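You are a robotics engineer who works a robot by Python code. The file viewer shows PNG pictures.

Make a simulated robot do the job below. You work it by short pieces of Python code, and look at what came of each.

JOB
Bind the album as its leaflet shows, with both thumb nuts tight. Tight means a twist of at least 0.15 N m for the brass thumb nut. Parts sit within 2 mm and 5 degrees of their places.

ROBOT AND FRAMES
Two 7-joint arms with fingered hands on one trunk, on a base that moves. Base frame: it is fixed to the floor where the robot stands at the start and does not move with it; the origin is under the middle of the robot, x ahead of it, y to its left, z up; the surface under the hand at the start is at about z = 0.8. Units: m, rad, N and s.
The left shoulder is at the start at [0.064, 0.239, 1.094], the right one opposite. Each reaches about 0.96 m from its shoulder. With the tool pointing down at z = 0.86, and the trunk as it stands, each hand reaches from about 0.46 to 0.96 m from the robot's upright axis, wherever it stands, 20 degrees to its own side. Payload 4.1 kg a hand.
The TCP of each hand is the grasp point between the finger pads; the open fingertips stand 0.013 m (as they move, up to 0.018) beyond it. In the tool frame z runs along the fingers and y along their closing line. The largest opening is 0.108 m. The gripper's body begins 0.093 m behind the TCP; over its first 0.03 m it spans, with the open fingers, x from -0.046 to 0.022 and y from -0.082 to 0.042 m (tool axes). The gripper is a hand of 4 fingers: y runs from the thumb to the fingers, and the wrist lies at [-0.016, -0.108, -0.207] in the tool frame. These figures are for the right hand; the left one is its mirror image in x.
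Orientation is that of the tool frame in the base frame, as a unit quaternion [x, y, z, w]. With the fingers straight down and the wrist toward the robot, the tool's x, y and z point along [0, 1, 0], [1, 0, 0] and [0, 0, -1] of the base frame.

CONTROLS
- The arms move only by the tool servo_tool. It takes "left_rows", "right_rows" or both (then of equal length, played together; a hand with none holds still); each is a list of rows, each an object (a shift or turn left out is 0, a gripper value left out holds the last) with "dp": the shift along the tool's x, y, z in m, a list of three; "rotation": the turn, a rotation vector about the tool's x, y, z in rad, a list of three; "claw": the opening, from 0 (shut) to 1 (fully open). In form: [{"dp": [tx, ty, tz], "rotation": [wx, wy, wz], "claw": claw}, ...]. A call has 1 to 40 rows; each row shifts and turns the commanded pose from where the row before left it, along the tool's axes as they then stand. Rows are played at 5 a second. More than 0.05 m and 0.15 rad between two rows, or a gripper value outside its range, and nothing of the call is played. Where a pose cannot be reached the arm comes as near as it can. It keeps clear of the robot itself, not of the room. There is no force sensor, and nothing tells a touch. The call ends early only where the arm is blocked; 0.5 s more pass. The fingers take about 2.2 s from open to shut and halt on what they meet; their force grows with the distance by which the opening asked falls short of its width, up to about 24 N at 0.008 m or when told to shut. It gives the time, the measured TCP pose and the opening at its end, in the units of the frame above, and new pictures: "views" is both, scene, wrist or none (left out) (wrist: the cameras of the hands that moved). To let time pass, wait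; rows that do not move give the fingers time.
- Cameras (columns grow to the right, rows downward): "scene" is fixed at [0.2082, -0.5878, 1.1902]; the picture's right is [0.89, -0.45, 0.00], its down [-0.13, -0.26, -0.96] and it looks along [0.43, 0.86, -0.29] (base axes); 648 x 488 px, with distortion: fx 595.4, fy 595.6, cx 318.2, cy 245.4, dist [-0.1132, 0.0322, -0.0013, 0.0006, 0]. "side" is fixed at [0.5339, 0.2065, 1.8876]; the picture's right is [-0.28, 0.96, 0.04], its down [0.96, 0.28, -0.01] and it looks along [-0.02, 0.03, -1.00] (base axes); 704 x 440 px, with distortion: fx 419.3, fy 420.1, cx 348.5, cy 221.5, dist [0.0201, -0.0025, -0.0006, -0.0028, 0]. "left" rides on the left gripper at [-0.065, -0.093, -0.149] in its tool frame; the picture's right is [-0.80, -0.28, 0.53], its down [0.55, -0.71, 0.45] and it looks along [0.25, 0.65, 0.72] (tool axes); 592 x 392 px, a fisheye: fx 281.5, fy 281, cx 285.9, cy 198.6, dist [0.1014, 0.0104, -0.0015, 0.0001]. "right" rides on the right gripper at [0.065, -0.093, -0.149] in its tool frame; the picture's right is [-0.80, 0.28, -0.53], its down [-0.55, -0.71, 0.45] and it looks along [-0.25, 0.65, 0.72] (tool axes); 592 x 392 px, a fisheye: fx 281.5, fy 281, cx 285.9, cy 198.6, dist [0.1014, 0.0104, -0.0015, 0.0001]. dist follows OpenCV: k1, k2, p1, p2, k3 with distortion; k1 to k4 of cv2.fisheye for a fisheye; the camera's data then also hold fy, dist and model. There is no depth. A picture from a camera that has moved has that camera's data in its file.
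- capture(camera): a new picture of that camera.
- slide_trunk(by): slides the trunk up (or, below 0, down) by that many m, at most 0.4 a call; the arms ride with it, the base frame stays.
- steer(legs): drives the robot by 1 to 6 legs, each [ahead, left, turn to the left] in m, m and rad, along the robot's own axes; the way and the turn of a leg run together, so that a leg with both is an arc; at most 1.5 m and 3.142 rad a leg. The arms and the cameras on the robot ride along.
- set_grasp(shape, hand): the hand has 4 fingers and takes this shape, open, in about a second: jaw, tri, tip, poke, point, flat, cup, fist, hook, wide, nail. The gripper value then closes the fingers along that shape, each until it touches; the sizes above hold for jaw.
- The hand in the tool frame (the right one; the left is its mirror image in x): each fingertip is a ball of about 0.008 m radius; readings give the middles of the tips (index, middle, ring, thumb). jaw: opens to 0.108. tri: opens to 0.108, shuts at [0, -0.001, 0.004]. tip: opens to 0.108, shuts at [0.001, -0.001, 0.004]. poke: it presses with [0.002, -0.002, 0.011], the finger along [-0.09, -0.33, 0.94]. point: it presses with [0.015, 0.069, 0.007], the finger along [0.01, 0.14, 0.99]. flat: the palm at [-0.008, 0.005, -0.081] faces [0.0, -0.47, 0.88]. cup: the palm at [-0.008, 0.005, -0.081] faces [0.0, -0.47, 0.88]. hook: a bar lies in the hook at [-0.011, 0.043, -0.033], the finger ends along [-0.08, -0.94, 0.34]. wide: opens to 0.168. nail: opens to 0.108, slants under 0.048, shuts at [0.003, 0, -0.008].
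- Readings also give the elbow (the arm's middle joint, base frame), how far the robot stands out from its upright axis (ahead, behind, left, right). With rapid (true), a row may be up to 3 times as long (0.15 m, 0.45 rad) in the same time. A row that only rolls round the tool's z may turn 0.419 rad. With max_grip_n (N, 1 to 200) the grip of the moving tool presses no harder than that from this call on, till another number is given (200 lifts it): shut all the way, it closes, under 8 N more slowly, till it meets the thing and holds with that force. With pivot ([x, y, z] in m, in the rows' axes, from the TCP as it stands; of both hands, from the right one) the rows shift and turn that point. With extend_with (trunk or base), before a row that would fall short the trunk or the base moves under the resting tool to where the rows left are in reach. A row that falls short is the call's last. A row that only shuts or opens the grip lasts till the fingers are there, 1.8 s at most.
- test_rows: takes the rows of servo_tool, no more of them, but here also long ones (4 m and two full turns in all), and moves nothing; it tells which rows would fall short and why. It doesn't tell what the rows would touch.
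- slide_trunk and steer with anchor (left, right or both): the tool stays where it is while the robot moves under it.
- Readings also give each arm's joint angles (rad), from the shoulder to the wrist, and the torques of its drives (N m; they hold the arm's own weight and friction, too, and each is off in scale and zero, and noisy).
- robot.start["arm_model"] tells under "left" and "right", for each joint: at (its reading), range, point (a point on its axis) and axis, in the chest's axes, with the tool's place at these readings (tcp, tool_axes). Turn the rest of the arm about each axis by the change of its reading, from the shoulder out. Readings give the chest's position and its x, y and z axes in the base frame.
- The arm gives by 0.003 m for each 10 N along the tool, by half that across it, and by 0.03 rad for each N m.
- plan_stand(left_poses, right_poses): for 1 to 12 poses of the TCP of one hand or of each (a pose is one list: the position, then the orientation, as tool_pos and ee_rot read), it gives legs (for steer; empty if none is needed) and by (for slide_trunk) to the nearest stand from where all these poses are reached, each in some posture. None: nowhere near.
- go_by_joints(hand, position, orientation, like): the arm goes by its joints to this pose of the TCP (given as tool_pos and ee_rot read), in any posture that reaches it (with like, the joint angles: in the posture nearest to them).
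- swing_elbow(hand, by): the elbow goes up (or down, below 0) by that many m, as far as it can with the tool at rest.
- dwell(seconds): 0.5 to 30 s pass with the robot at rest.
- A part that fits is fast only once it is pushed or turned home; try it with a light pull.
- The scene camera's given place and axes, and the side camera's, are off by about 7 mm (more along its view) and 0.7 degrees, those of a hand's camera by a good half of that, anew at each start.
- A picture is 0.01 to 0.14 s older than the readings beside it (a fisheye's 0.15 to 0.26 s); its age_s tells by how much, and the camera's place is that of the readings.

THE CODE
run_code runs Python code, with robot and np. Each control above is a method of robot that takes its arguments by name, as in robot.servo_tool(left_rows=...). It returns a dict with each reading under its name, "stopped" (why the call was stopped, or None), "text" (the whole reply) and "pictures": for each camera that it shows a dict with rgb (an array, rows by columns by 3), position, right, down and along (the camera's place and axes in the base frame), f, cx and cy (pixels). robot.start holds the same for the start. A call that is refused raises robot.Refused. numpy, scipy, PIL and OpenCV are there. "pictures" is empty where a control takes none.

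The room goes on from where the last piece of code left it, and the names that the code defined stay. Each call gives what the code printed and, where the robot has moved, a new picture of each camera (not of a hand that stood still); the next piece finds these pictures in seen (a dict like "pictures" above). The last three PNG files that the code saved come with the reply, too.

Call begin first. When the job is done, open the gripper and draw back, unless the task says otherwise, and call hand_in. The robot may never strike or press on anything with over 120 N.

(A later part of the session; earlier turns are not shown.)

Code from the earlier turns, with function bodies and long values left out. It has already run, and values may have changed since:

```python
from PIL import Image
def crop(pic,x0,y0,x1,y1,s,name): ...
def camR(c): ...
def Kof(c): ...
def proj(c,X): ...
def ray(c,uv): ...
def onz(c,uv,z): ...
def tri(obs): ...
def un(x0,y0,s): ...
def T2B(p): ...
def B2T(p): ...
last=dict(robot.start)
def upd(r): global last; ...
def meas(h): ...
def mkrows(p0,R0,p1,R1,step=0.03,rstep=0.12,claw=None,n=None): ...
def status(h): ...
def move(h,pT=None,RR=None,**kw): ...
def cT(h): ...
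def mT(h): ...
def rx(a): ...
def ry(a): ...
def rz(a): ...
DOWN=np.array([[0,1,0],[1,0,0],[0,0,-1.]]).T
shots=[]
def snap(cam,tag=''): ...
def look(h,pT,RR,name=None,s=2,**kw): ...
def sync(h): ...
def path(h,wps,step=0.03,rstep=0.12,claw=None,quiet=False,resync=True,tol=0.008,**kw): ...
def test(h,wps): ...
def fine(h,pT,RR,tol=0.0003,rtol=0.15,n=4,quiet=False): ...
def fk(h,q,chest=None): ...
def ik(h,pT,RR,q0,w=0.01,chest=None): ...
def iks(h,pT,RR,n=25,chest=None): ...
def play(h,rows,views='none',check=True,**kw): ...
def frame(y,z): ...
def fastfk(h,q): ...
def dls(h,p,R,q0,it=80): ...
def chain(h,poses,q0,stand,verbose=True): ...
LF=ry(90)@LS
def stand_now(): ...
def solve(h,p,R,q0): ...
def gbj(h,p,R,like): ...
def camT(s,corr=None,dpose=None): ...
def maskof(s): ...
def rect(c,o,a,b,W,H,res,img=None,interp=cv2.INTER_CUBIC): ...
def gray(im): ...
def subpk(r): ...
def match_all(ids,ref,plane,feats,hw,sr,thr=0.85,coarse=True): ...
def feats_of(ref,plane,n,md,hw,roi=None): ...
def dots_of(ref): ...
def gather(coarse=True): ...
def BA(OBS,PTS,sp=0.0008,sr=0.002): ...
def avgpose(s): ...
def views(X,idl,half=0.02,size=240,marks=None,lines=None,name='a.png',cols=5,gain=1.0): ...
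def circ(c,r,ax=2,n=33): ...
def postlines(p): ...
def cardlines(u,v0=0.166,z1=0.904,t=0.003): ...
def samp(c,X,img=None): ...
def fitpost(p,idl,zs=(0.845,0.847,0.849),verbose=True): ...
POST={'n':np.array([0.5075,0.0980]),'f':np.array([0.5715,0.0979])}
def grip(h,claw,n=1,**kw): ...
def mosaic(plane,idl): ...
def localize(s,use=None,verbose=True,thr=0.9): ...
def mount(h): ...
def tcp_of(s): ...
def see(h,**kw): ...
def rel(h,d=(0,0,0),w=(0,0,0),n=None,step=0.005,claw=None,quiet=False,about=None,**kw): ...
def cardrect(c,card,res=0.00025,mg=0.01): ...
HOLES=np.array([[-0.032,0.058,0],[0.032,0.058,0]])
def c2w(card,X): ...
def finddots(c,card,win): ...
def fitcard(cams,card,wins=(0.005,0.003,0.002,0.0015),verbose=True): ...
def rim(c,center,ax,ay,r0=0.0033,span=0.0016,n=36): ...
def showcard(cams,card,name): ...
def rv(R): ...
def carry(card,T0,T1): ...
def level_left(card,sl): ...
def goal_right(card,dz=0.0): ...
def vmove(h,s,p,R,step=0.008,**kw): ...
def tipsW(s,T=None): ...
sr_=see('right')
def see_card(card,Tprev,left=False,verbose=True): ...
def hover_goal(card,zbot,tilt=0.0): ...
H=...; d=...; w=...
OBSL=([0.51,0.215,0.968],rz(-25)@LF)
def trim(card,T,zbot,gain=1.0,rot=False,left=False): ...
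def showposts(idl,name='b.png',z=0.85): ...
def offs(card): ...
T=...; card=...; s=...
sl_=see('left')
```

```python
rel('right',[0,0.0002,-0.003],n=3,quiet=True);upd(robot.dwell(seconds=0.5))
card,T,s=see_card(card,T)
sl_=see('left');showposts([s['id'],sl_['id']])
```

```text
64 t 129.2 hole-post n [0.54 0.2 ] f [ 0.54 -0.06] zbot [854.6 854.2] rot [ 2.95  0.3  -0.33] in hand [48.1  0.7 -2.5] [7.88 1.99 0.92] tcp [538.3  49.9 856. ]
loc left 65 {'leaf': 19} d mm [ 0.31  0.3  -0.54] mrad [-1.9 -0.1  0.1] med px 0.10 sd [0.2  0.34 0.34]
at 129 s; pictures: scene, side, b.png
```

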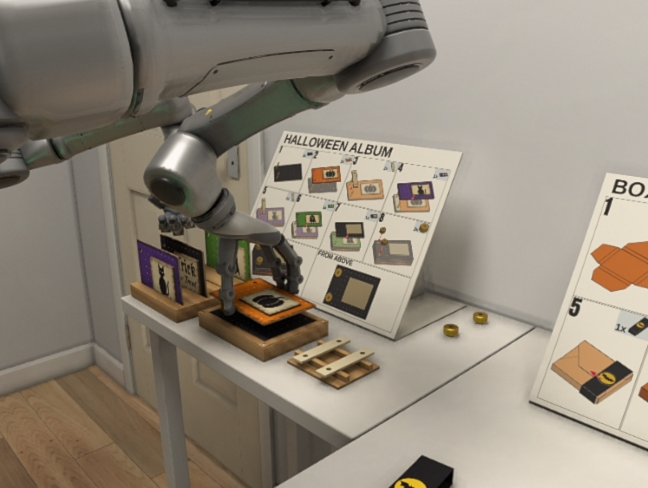

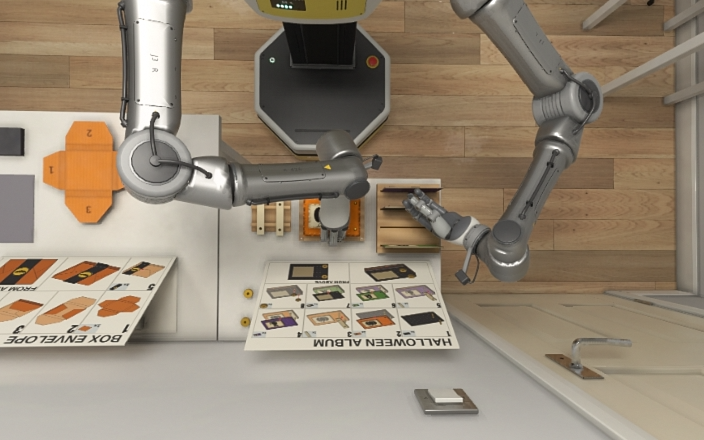

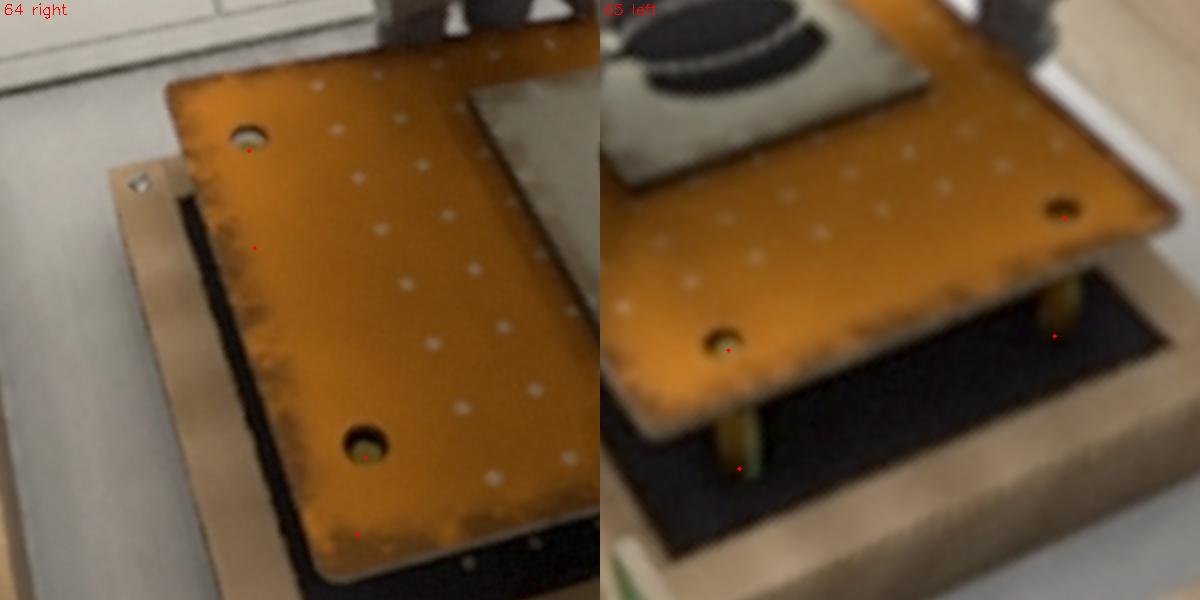

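```python
rel('right',[-0.0003,0,-0.003],n=3,quiet=True);upd(robot.dwell(seconds=0.5))
card,T,s=see_card(card,T)
sl_=see('left');showposts([s['id'],sl_['id']])
```

```text
66 t 130.8 hole-post n [0.17 0.8 ] f [0.17 0.58] zbot [850.4 850. ] rot [ 2.63  0.28 -0.29] in hand [48.2  0.6 -2.2] [7.59 1.98 0.97] tcp [538.1  50.5 852.1]
loc left 67 {'leaf': 19} d mm [ 0.43  0.33 -0.48] mrad [-2.  -0.3  0.4] med px 0.09 sd [0.21 0.33 0.34]
at 131 s; pictures: scene, right, side, b.png
```

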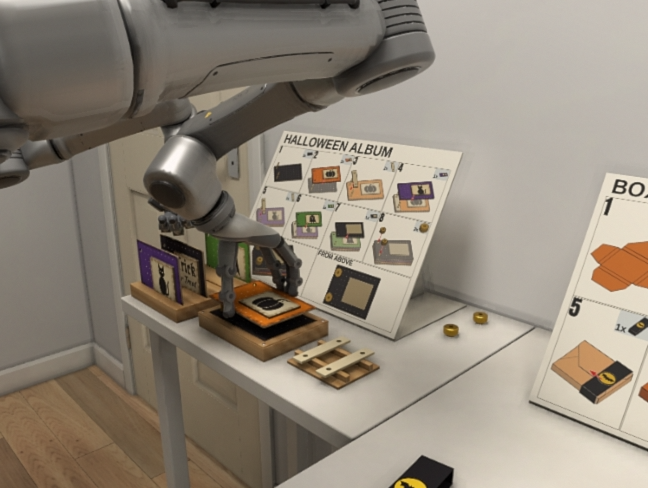

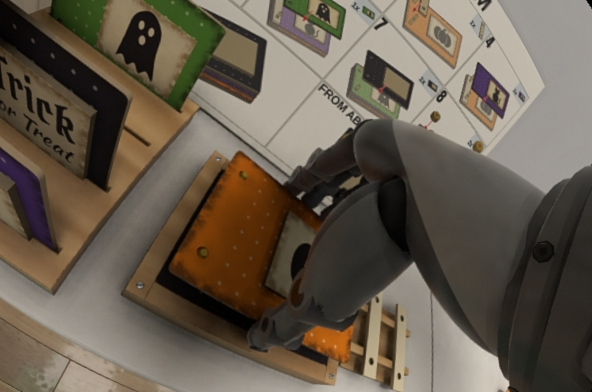

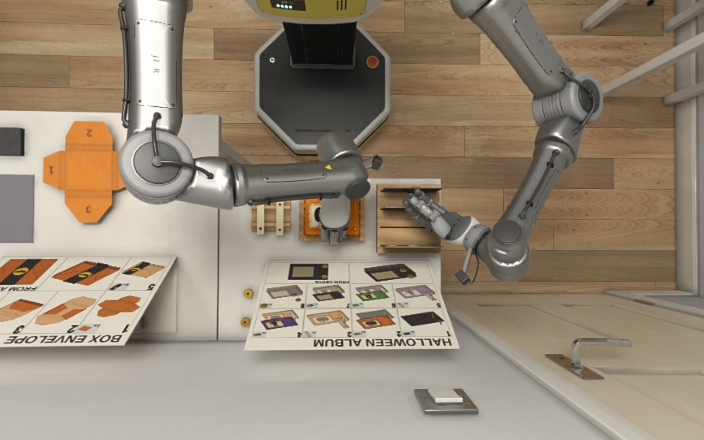

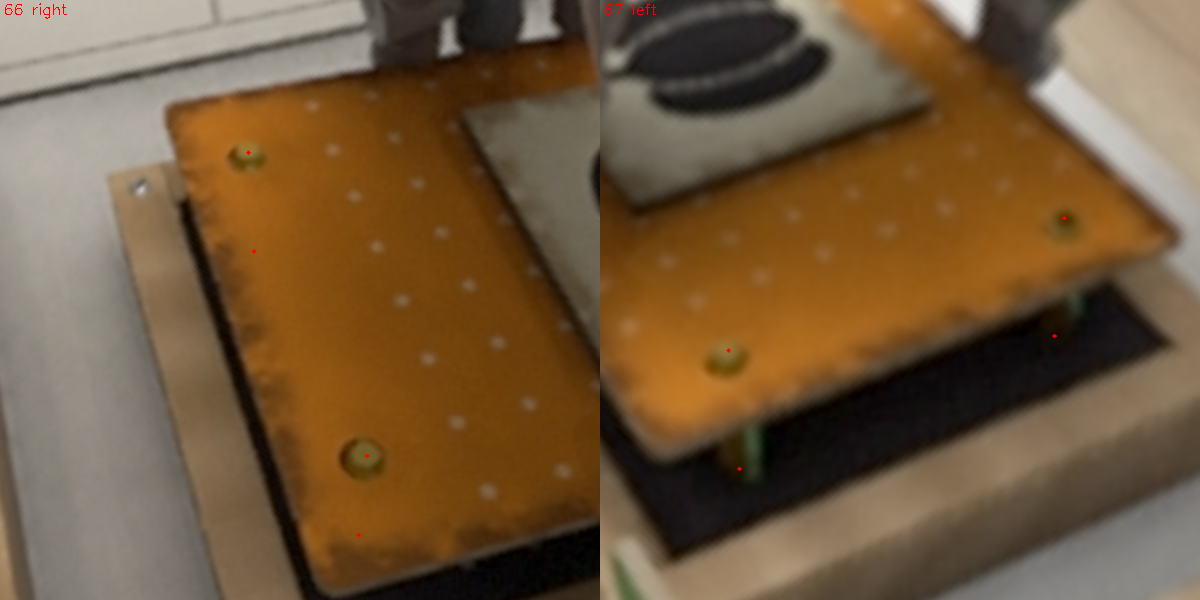

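```python
d,w,H=hover_goal(card,0.844);d[:2]*=0.6;w[1:]=0;w[0]=-2.5
rel('right',d,w,about=H,n=4,quiet=True);upd(robot.dwell(seconds=0.5))
card,T,s=see_card(card,T)
dz=0.8402-T[0][2];print(dz,tipsW(s)[:,2])
d,w,H=hover_goal(card,0.844);d[:2]*=0.6;d[2]=dz
rel('right',d,n=4,quiet=True);upd(robot.dwell(seconds=0.5))
card,T,s=see_card(card,T);print(tipsW(s)[:,2])
sl_=see('left');showposts([s['id'],sl_['id']])
```

```text
68 t 132.6 hole-post n [-0.16  0.29] f [-0.16  0.06] zbot [844.2 843.8] rot [-0.26  0.4  -0.3 ] in hand [48.2  0.7 -1.9] [7.25 2.22 0.88] tcp [537.6  50.1 848.4]
-0.008195429908746 [0.8441 0.8478 0.854  0.8446]
69 t 134.4 hole-post n [ 0.55 -0.32] f [ 0.54 -0.59] zbot [836.7 836.2] rot [-0.34  0.48 -0.34] in hand [48.2  1.  -1.7] [7.19 2.26 0.86] tcp [538.   49.5 841. ]
[0.8367 0.8404 0.8454 0.8372]
loc left 70 {'leaf': 19} d mm [ 0.5   0.33 -0.57] mrad [-1.2 -0.2  0.7] med px 0.08 sd [0.23 0.33 0.32]
at 134 s; pictures: scene, right, side, b.png
```

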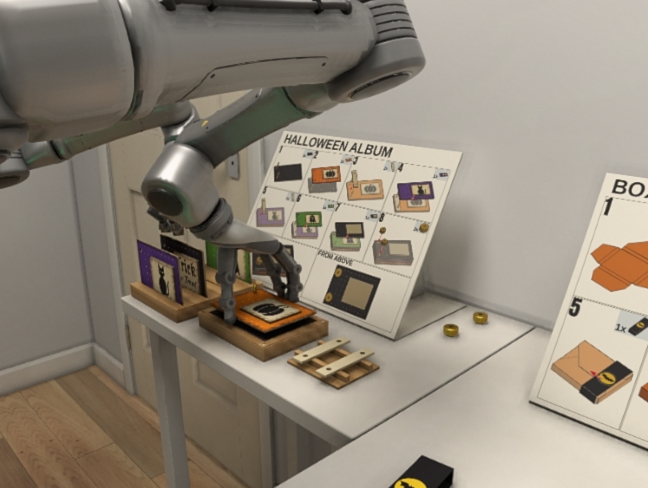

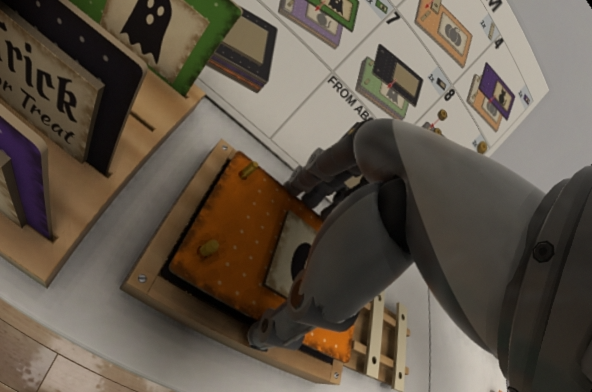

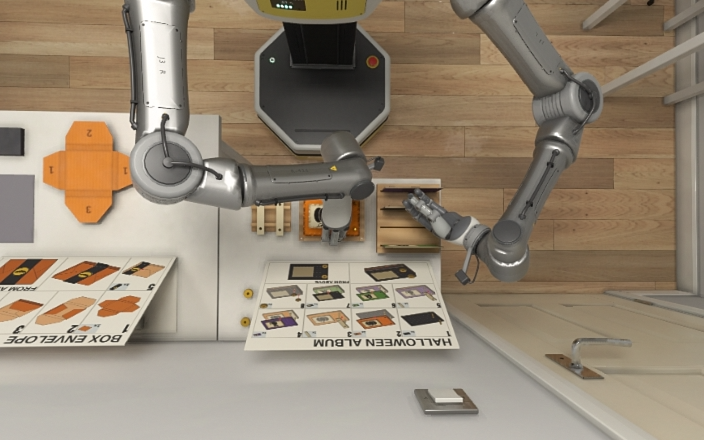

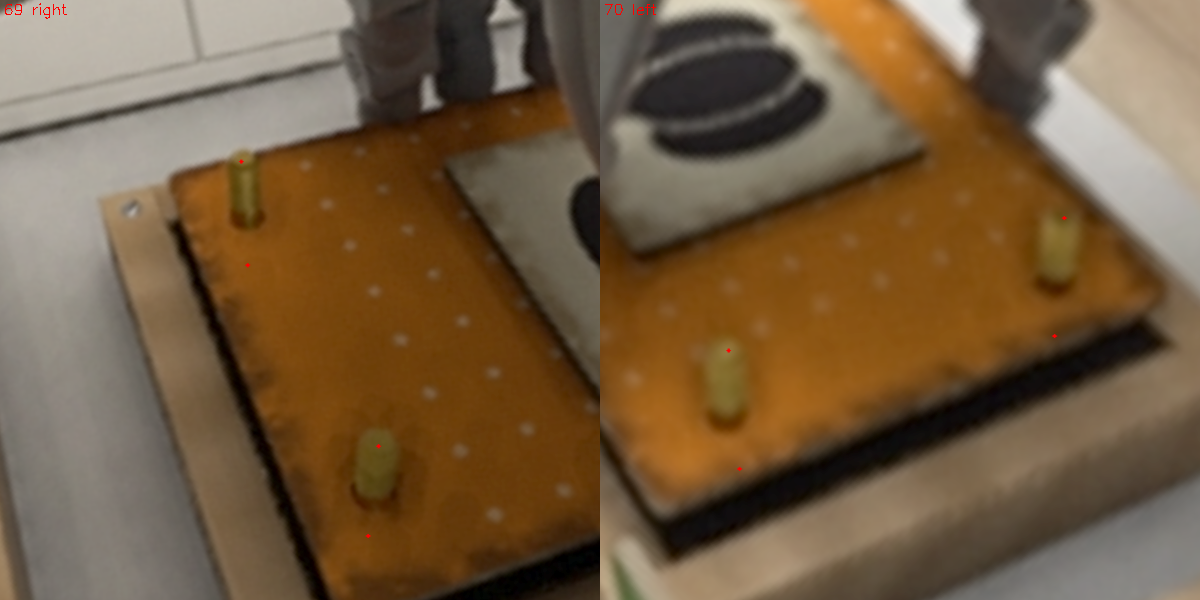

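```python
rel('right',[-0.0003,0.0003,-0.0025],n=2,quiet=True)
grip('right',1.0,2)
rel('right',[0,0,0.035],step=0.006,quiet=True);upd(robot.dwell(seconds=0.5))
def placed(ztop):
    s=see('right',use=['leaf','scr']);sl=see('left',use=['leaf','scr'])
    c=fitcard([camT(s)],(np.array([0.5395,0.04,ztop]),np.eye(3)));return c,s,sl
card,s,sl_=placed(0.828)
showposts([s['id'],sl_['id']],z=0.835);crop(snap('scene'),180,260,400,400,5,'a.png')
```

```text
right open 0.1076 tips [[8.7, 60.8, 3.6], [-8.6, 60.8, 3.9], [-28.4, 61.5, 0.5], [-6.5, -59.8, 2.0]]
loc right 71 {'leaf': 69} d mm [-0.89  0.27  0.33] mrad [-0.2  0.8  0.1] med px 0.04 sd [0.13 0.1  0.18]
loc left 72 {'leaf': 19} d mm [ 0.24  0.28 -0.53] mrad [-1.9 -0.   0.1] med px 0.10 sd [0.2  0.33 0.34]
card [0.5398 0.0398 0.8278] rot deg [ 0.29 -0.14 -0.29] n [25] med px 0.10 sd [0.14 0.1  0.24]
at 139 s; pictures: scene, right, side, b.png, a.png
```

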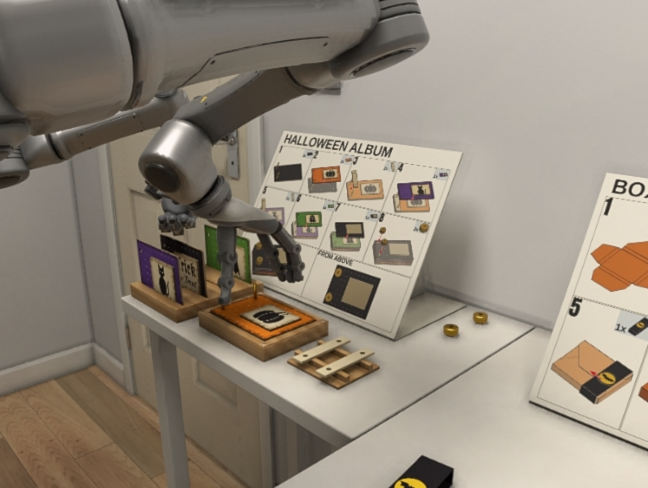

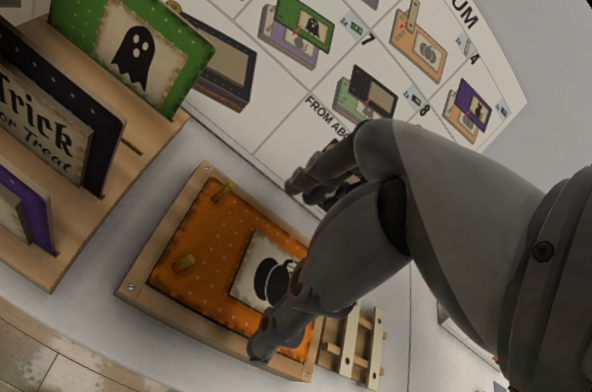

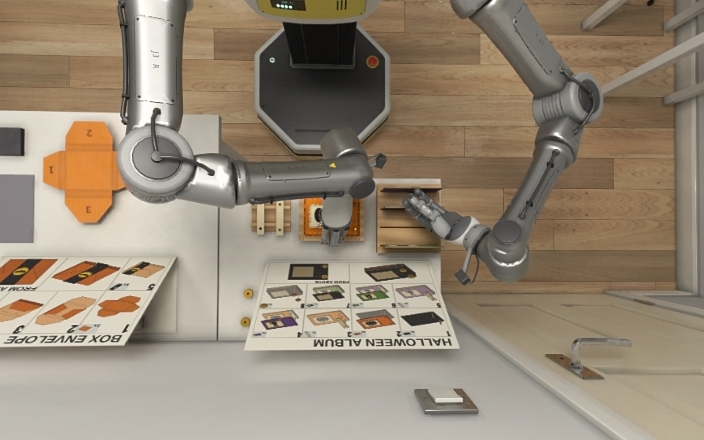

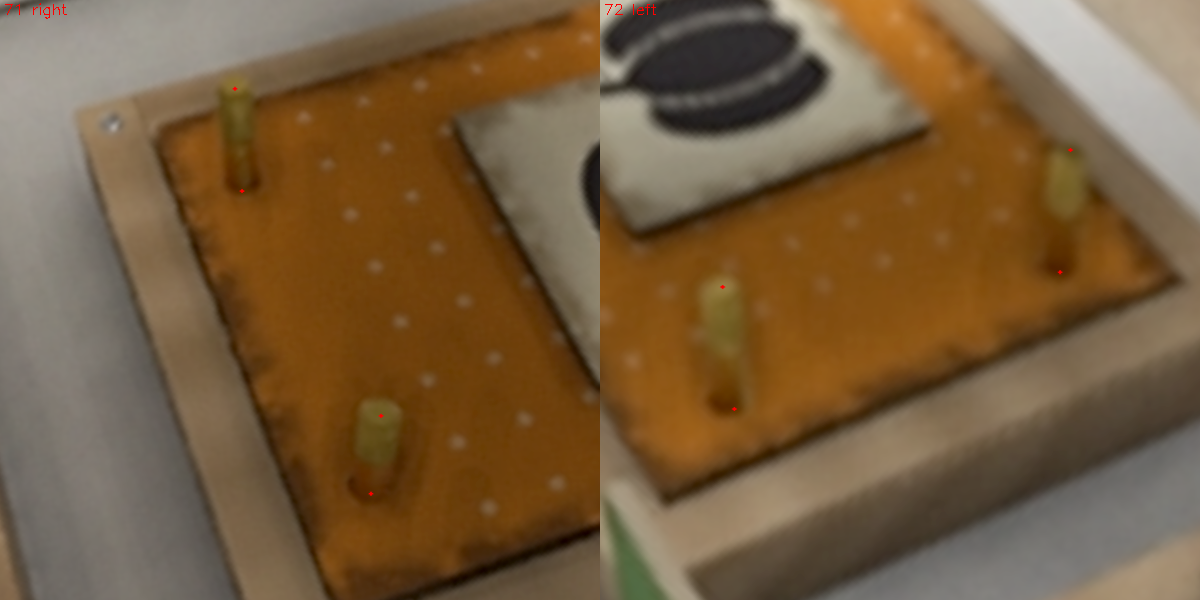

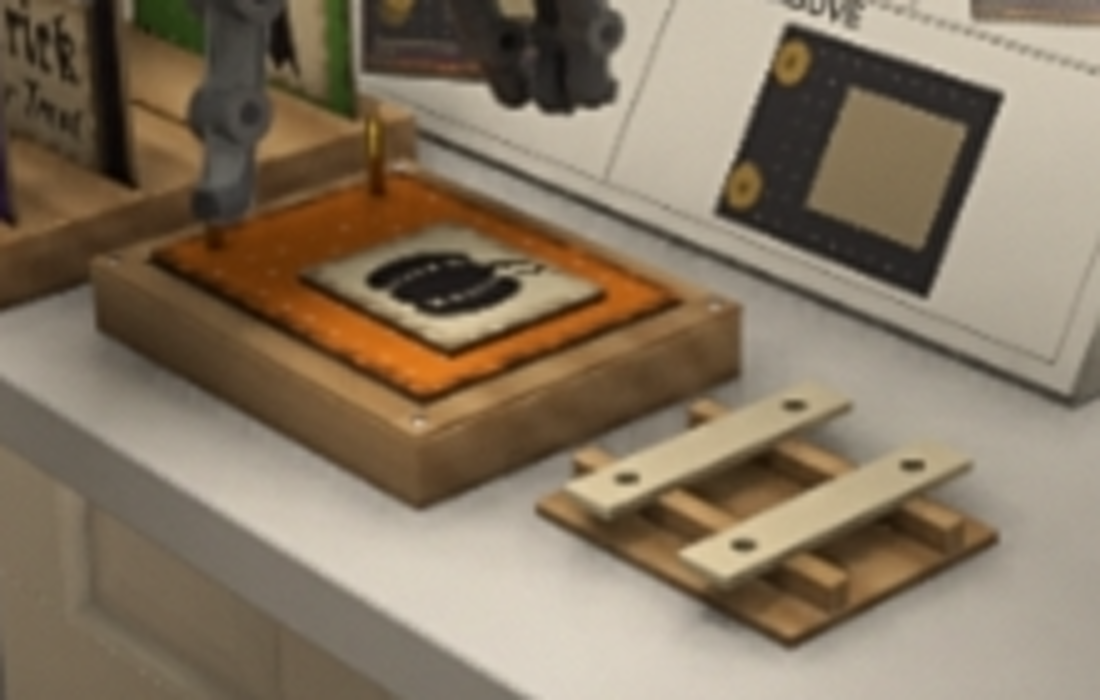

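```python
USE=['leaf','scr']
OBSL=([0.53,0.27,0.968],rz(-15)@LF)
move('left',*OBSL,step=0.015,rstep=0.08)
move('right',[0.5414,-0.085,0.875],DOWN,step=0.02)
r=upd(robot.set_grasp(shape='tip',hand='right'));print(r['right_fingertips'],r['right_opening'])
grip('right',0.885,2);grip('right',1.0,2)
s=see('right');crop(s,0,0,592,392,2,'a.png')
Image.fromarray(np.hstack([rect(camT(shots[i]),[0.60,-0.06,0.8182],[0,-1,0],[-1,0,0],440,480,0.00025) for i in(8,21,s['id'])])).save('b.png')
views([0.54,-0.092,0.812],[22,23,5,11],0.06,400,name='c.png',cols=4,lines=[np.array([[.5414+a*.048,-.0919+b*.009,z] for a,b in((1,1),(1,-1),(-1,-1),(-1,1),(1,1))]) for z in(0.8182,0.8152)])
```

```text
left t=140.0 T [0.5316 0.2676 0.9679] err mm [ 1.6 -2.4 -0.1] deg [ 0.12 -0.14 -0.17] open 0.0157 q [ 0.71  1.11 -0.51  1.62  2.22 -1.72  1.71]
right t=141.9 T [ 0.5426 -0.0842  0.8737] err mm [ 1.2  0.8 -1.3] deg [0.09 0.07 0.01] open 0.1076 q [ 1.64  0.83 -1.71  2.07 -2.26  1.21 -1.34]
[[-0.0001, 0.0571, 0.0045], [-0.0099, -0.0025, -0.0454], [-0.0264, -0.0089, -0.0575], [-0.0065, -0.0598, 0.002]] 0.1029
right open 0.0939 tips [[0.1, 53.5, 5.1], [-9.6, -3.8, -51.3], [-27.3, -7.6, -60.4], [-6.2, -52.4, 3.0]]
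right open 0.1076 tips [[0.0, 61.1, 2.9], [-9.6, -3.8, -51.3], [-27.3, -7.6, -60.4], [-6.7, -60.6, 1.8]]
loc right 74 {'leaf': 42, 'scr': 2} d mm [-0.46 -0.02  1.15] mrad [-0.2  0.4  0.4] med px 0.06 sd [0.09 0.1  0.17]
at 145 s; pictures: scene, right, left, side, a.png, b.png, c.png
```

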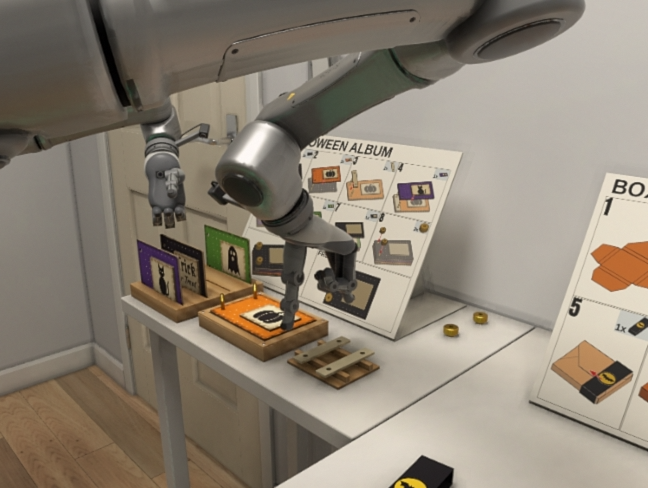

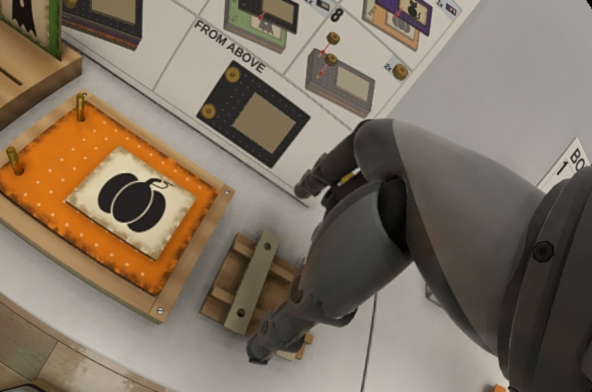

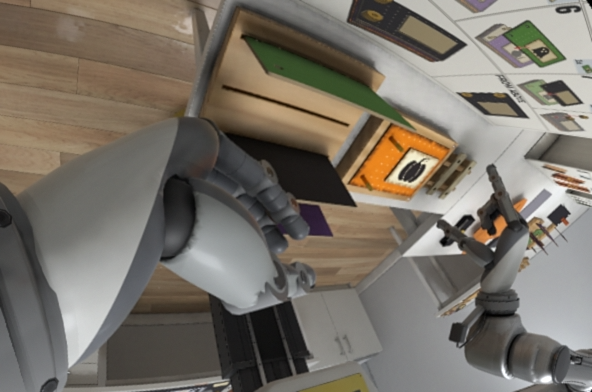

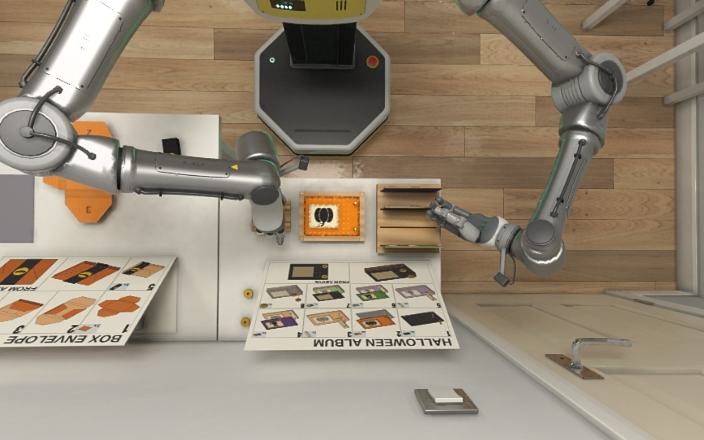

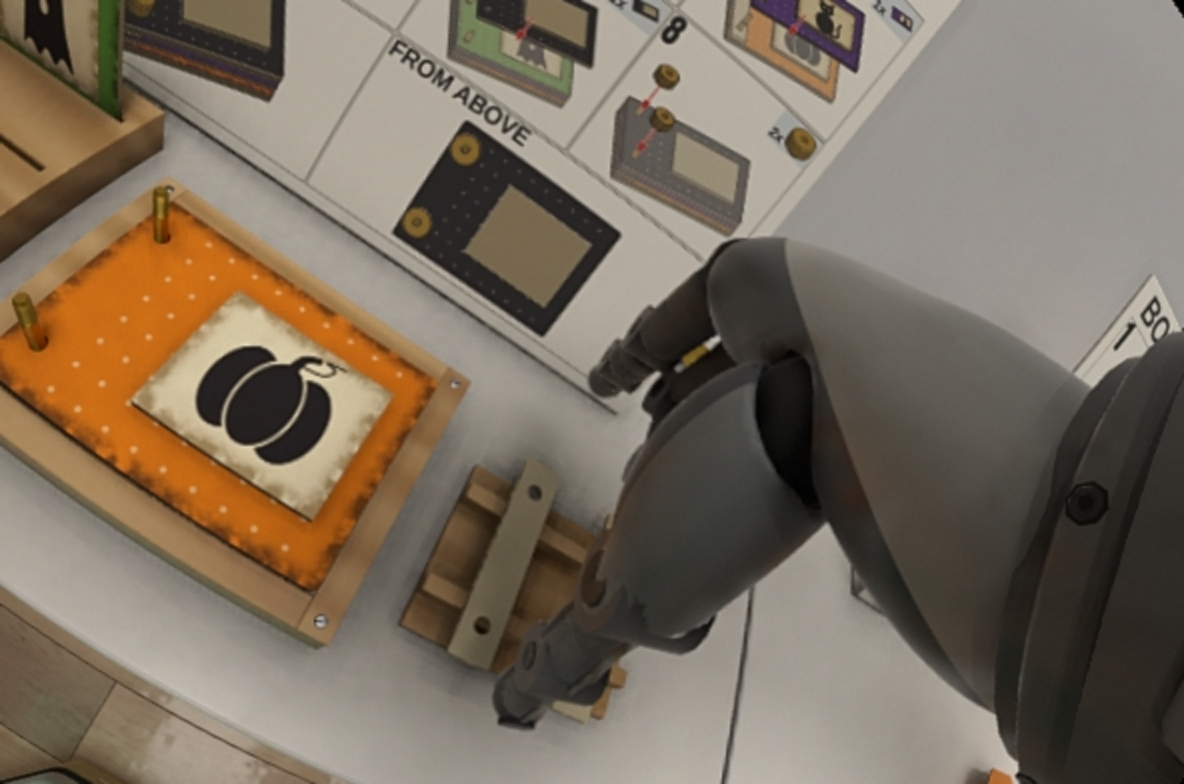

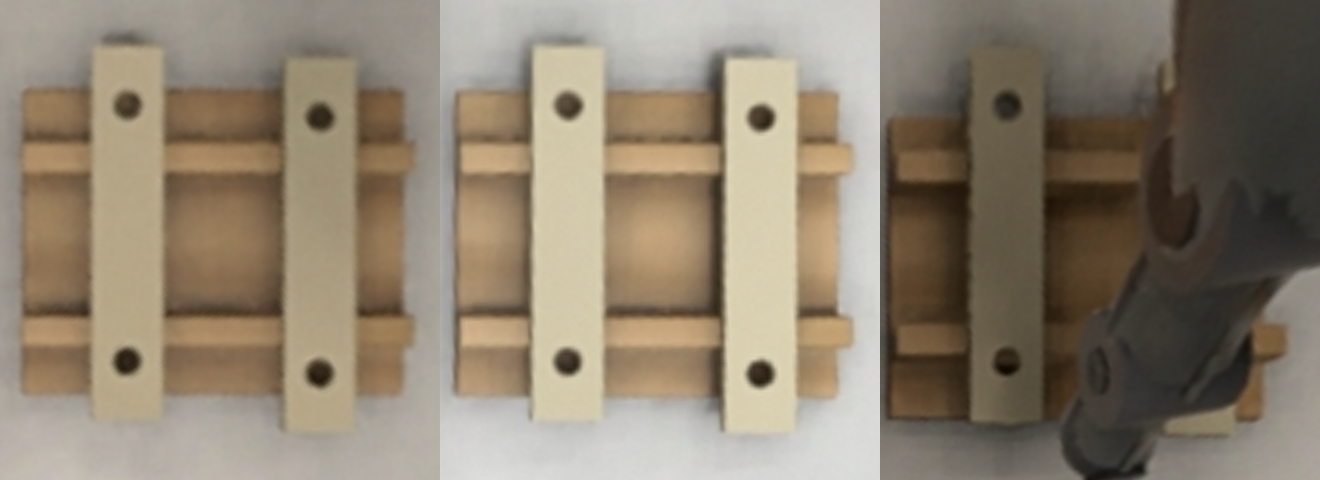

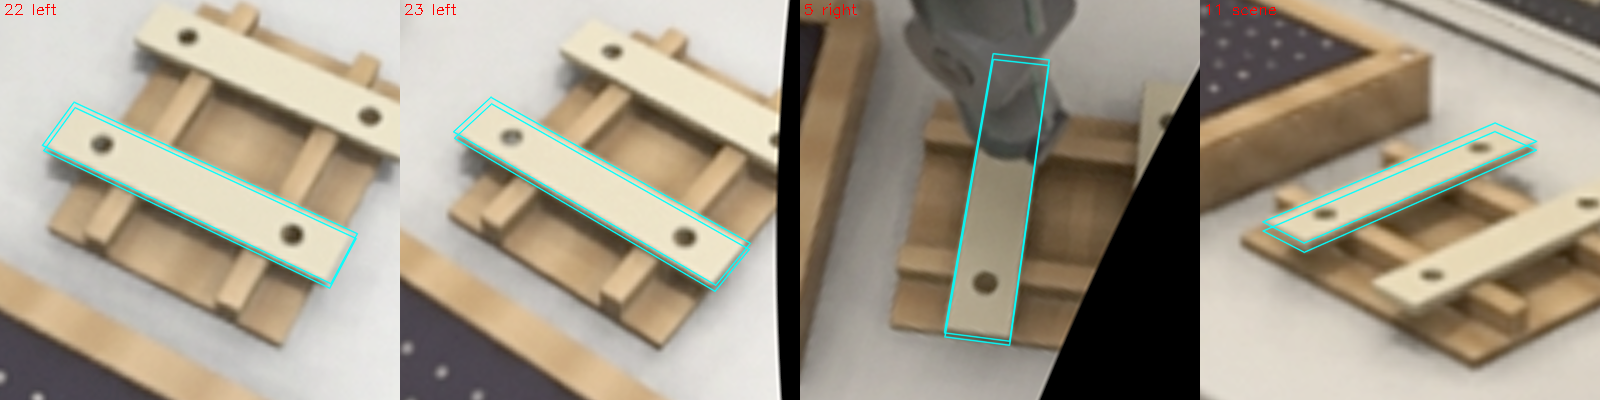

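```python
RSP=rz(-3.4-0.3)@ry(-1.0)@DOWN
tipmid=np.array([-0.0031,0.0005,0.004])
def sp_goal(c,dz): return np.array([c[0],c[1],0.8165+dz])-RSP@tipmid
SP=[(0.5416,-0.0919),(0.5386,-0.1399)]
print((np.array([[0,0.054,0.005],[-0.0063,-0.053,0.003]])-tipmid)@RSP.T)
def vgo(h,p,R,n=2,tol=0.0007,step=0.008,s=None):
    for i in range(n):
        if s is None: s=see(h,verbose=False)
        if i and np.linalg.norm(tcp_of(s)[0]-p)<tol: break
        vmove(h,s,p,R,step=step,quiet=True);upd(robot.dwell(seconds=0.5));s=see(h,verbose=False)
    print('vgo off mm',np.round((tcp_of(s)[0]-p)*1000,2),'deg',np.round(rv(tcp_of(s)[1]@R.T),2));return s
s=vgo('right',sp_goal(SP[0],0.015),RSP,s=s)
s=vgo('right',sp_goal(SP[0],0.0),RSP,s=s,step=0.004)
print(tipsW(s)[[0,3]])
sl_=see('left');sc=snap('scene')
views([*SP[0],0.818],[s['id'],sl_['id'],sc['id']],0.07,500,marks=tipsW(s)[[0,3]],name='a.png')
```

```text
[[ 0.0536 -0.0004 -0.0001]
 [-0.0536  0.0003  0.0001]]
vgo off mm [-0.39  0.07 -0.19] deg [0.03 0.17 0.08]
vgo off mm [-0.05  0.46  0.18] deg [-0.05  0.3   0.12]
[[ 0.6022 -0.0921  0.8185]
 [ 0.4803 -0.0912  0.8181]]
loc left 78 {'leaf': 56} d mm [ 0.36 -0.28 -0.38] mrad [-1.5 -0.2  1.7] med px 0.09 sd [0.09 0.13 0.17]
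at 150 s; pictures: scene, right, side, a.png
```

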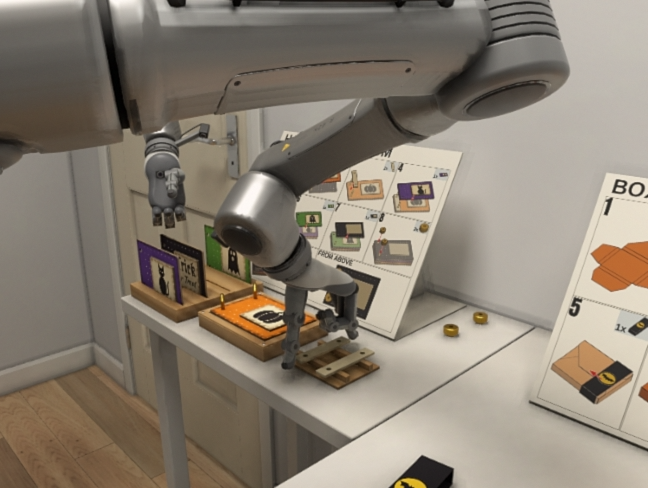

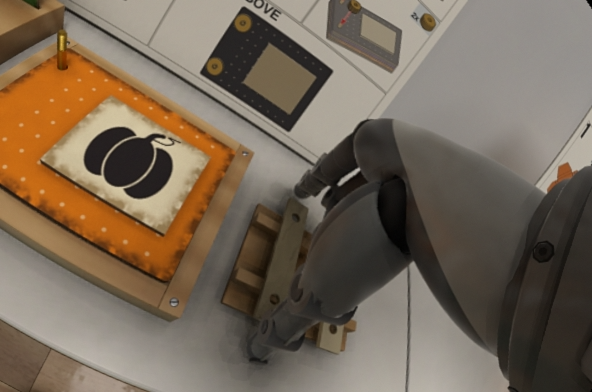

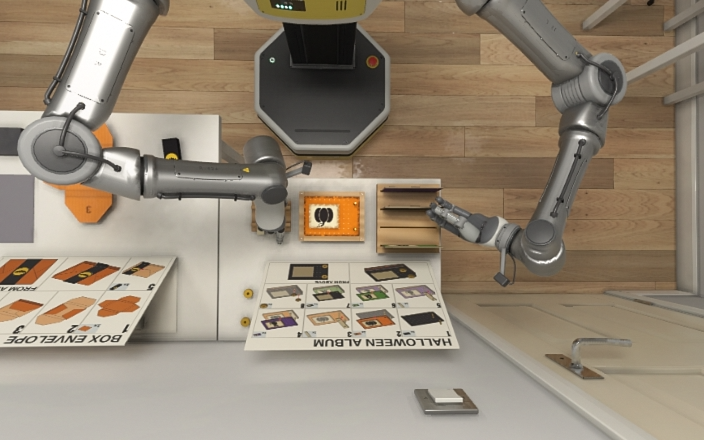

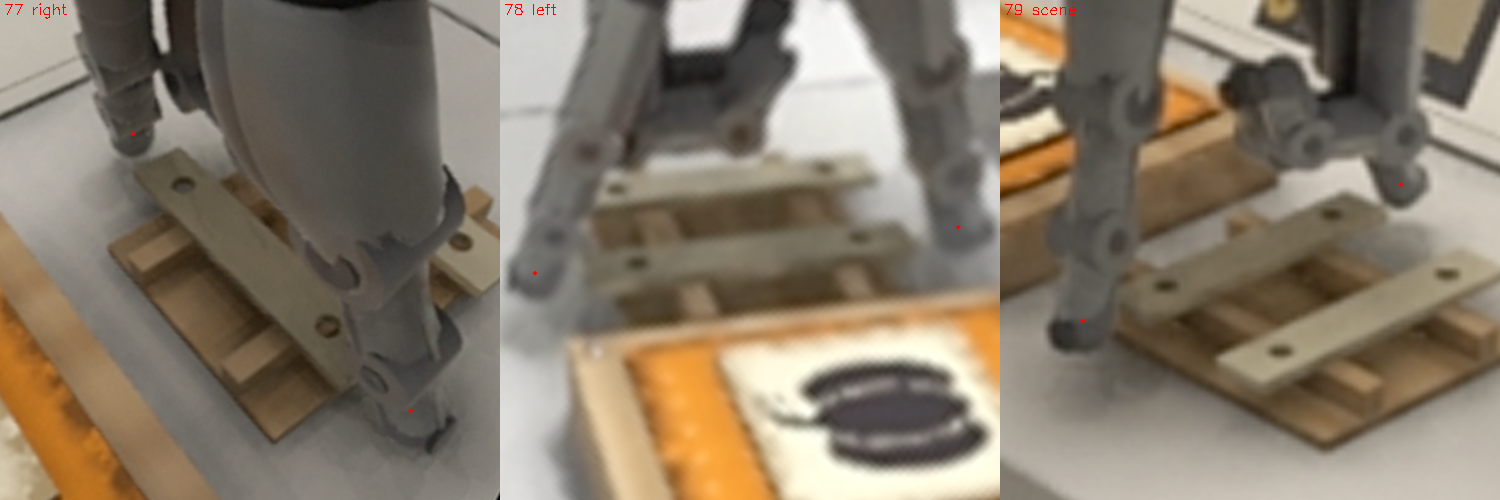

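```python
grip('right',0.80,1,max_grip_n=10);grip('right',0.80,3)
s0=see('right');print(tipsW(s0)[[0,3]])
rel('right',[0,0,0.015],step=0.004,quiet=True);upd(robot.dwell(seconds=0.5))
s=see('right');print(tipsW(s)[[0,3]])
sl_=see('left');sc=snap('scene')
views([*SP[0],0.833],[s['id'],sl_['id'],sc['id']],0.07,500,marks=tipsW(s)[[0,3]],name='a.png')
```

```text
right open 0.0936 tips [[0.4, 53.0, 4.2], [-10.0, -4.2, -55.8], [-26.8, -7.0, -63.9], [-5.7, -51.9, 2.8]]
right open 0.094 tips [[0.3, 53.0, 4.7], [-10.3, -2.8, -63.2], [-26.5, -3.7, -70.7], [-5.7, -51.9, 2.8]]
loc right 80 {'leaf': 17, 'scr': 2} d mm [ 0.07 -0.13 -0.25] mrad [ 0.1  0.1 -0.5] med px 0.06 sd [0.13 0.09 0.15]
[[ 0.5941 -0.0914  0.8165]
 [ 0.489  -0.0908  0.8171]]
loc right 81 {'leaf': 19, 'scr': 2} d mm [-0.29  0.07  0.31] mrad [ 0.2 -0.2 -0.4] med px 0.06 sd [0.12 0.09 0.16]
[[ 0.5927 -0.0902  0.8329]
 [ 0.4882 -0.0909  0.8326]]
loc left 82 {'leaf': 56} d mm [ 0.4  -0.24 -0.47] mrad [-1.6 -0.2  1.8] med px 0.09 sd [0.09 0.13 0.17]
at 154 s; pictures: scene, right, side, a.png
```

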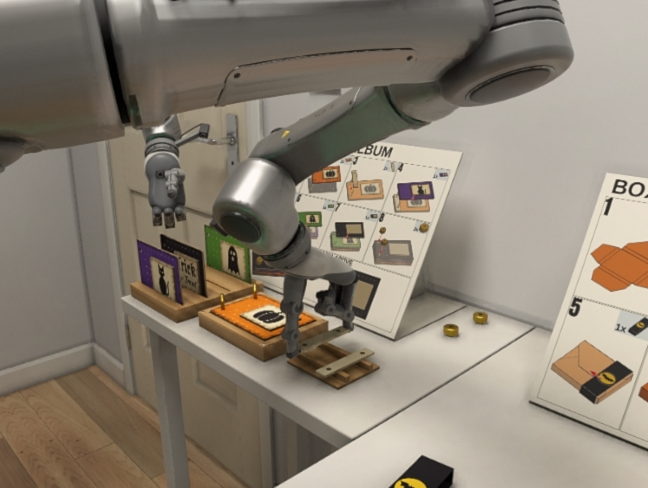

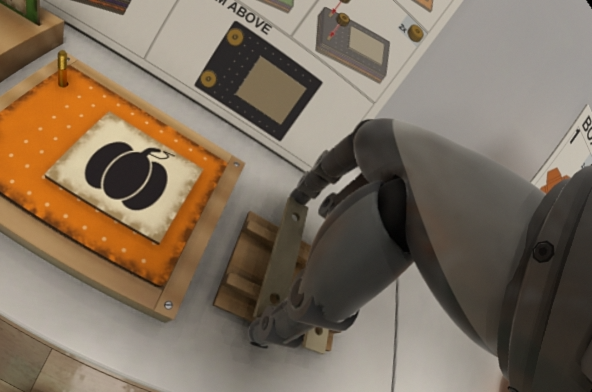

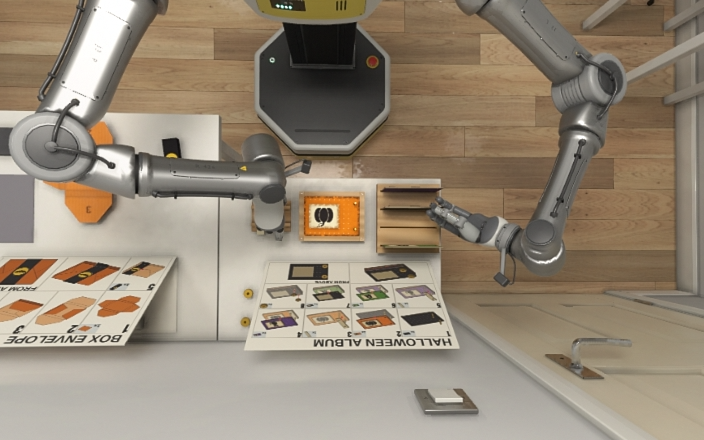

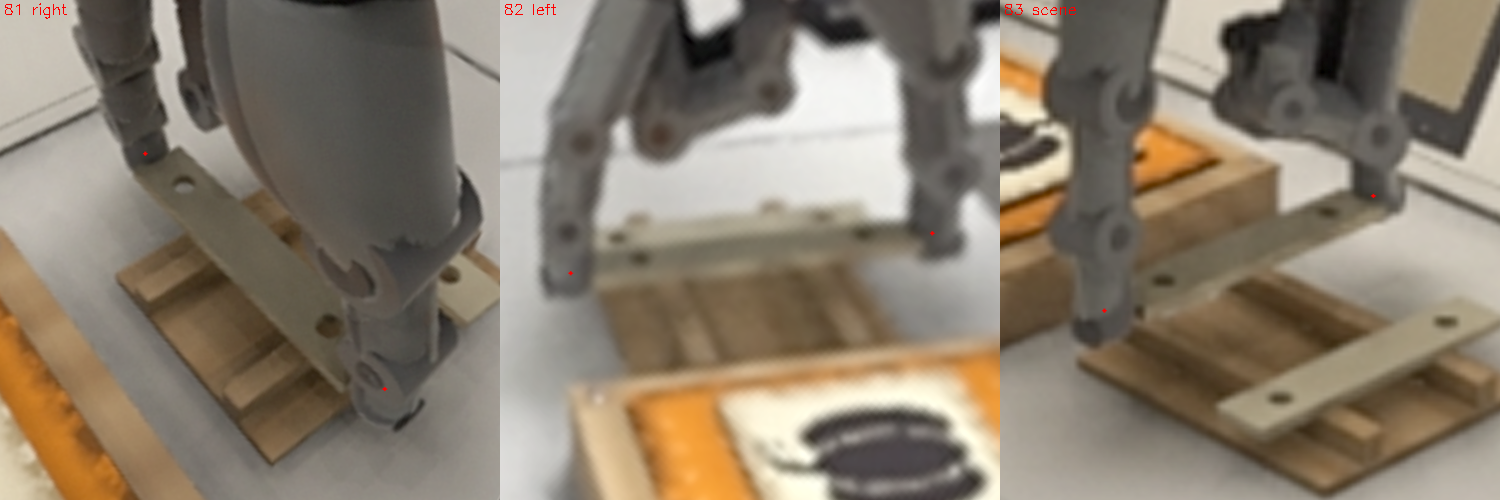

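```python
def holeray(c,X,R,r0=0.0033):
    for it in range(2):
        x,e=rim(c,X,R[:,0],R[:,1],r0,0.0020 if it==0 else 0.0014);X=X+R@[x[0]*1e-3,x[1]*1e-3,0]
    return X,x[2],e
def sp_holes(s,H0):
    c=camT(s);return [holeray(c,h,np.eye(3)) for h in H0]
H0=np.array([[0.5094,-0.0917,0.8182],[0.5734,-0.0921,0.8182]])
o=sp_holes(s0,H0);print(o);H0=np.array([a[0] for a in o]);print(np.linalg.norm(H0[0]-H0[1]))
T0=tcp_of(s0);Hin=(H0-T0[0])@T0[1];print(Hin*1000)
def sp_goal2(H,zbot):
    mid=np.r_[(POST['n']+POST['f'])/2,zbot+0.003];a=H[1]-H[0];a/=np.linalg.norm(a);b=np.r_[POST['f']-POST['n'],0];b/=np.linalg.norm(b)
    return mid-H.mean(0),np.degrees(np.cross(a,b)),H.mean(0)
def see_sp(Hin,left=True,show=None):
    s=see('right',verbose=False);T=tcp_of(s);H=T[0]+Hin@T[1].T
    o=sp_holes(s,H);H=np.array([a[0] for a in o]);msg='r %.1f %.1f'%(o[0][1],o[1][1]);idl=[s['id']]
    if left:
        sl=see('left',verbose=False);ol=sp_holes(sl,H);cr,cl=camT(s),camT(sl);idl.append(sl['id'])
        st=[tri([(cr,proj(cr,H[i])[0]),(cl,proj(cl,ol[i][0])[0])]) for i in range(2)]
        msg+=' stereo-mono %s %s e %s rl %.1f %.1f'%(np.round((st[0][0]-H[0])*1000,2),np.round((st[1][0]-H[1])*1000,2),[a[1] for a in st],ol[0][1],ol[1][1])
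    Hn=(H-T[0])@T[1]
    print(s['id'],'hole-post n',np.round((H[0,:2]-POST['n'])*1000,2),'f',np.round((H[1,:2]-POST['f'])*1000,2),'zbot',np.round(H[:,2]*1000-3,1),'len %.2f'%(np.linalg.norm(H[0]-H[1])*1000),'slip',np.round((Hn-Hin)[:,:2].ravel()*1000,1),'tcp',np.round(T[0]*1000,1),msg)
    if show: views([0.54,0.098,0.85],idl,0.055,600,name=show,marks=list(H)+[[*POST[k],0.854] for k in'nf'])
    return H,s
rel('right',[0,0,0.04],step=0.012,quiet=True)
T=tcp_of(s);H=T[0]+Hin@T[1].T+[0,0,0.04];d,w,c_=sp_goal2(H,0.875);rel('right',d,w,about=c_,step=0.02)
rel('right',[0,0,-0.012],quiet=True);upd(robot.dwell(seconds=0.5))
H,s=see_sp(Hin,show='a.png')
```

```text
[(array([ 0.5101, -0.0918,  0.8182]), np.float64(3.508924041200491), np.float64(0.10270900219220169)), (array([ 0.574 , -0.0914,  0.8182]), np.float64(3.3348641325241903), np.float64(0.09925844368074421))]
0.06391000363017808
[[ -5.336  -30.8088   1.9675]
 [ -0.9395  32.9451   2.7406]]
right t=157.8 T [0.5389 0.0997 0.8796] err mm [-0.7 -0.1 -0.7] deg [ 0.06 -0.24  0.06] open 0.0917 q [ 1.68  0.34 -1.59  1.71 -2.16  1.42 -1.23]
84 hole-post n [ 0.78 -0.41] f [ 0.96 -0.4 ] zbot [862.2 862.4] len 64.18 slip [-0.3  0.1 -0.2  0.3] tcp [539.3 101.  867.7] r 3.5 3.5 stereo-mono [-0.33  0.41  0.6 ] [-0.38  0.24  0.4 ] e [[0.2, 0.1], [0.1, 0.0]] rl 3.1 3.2
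at 159 s; pictures: scene, right, side, a.png
```

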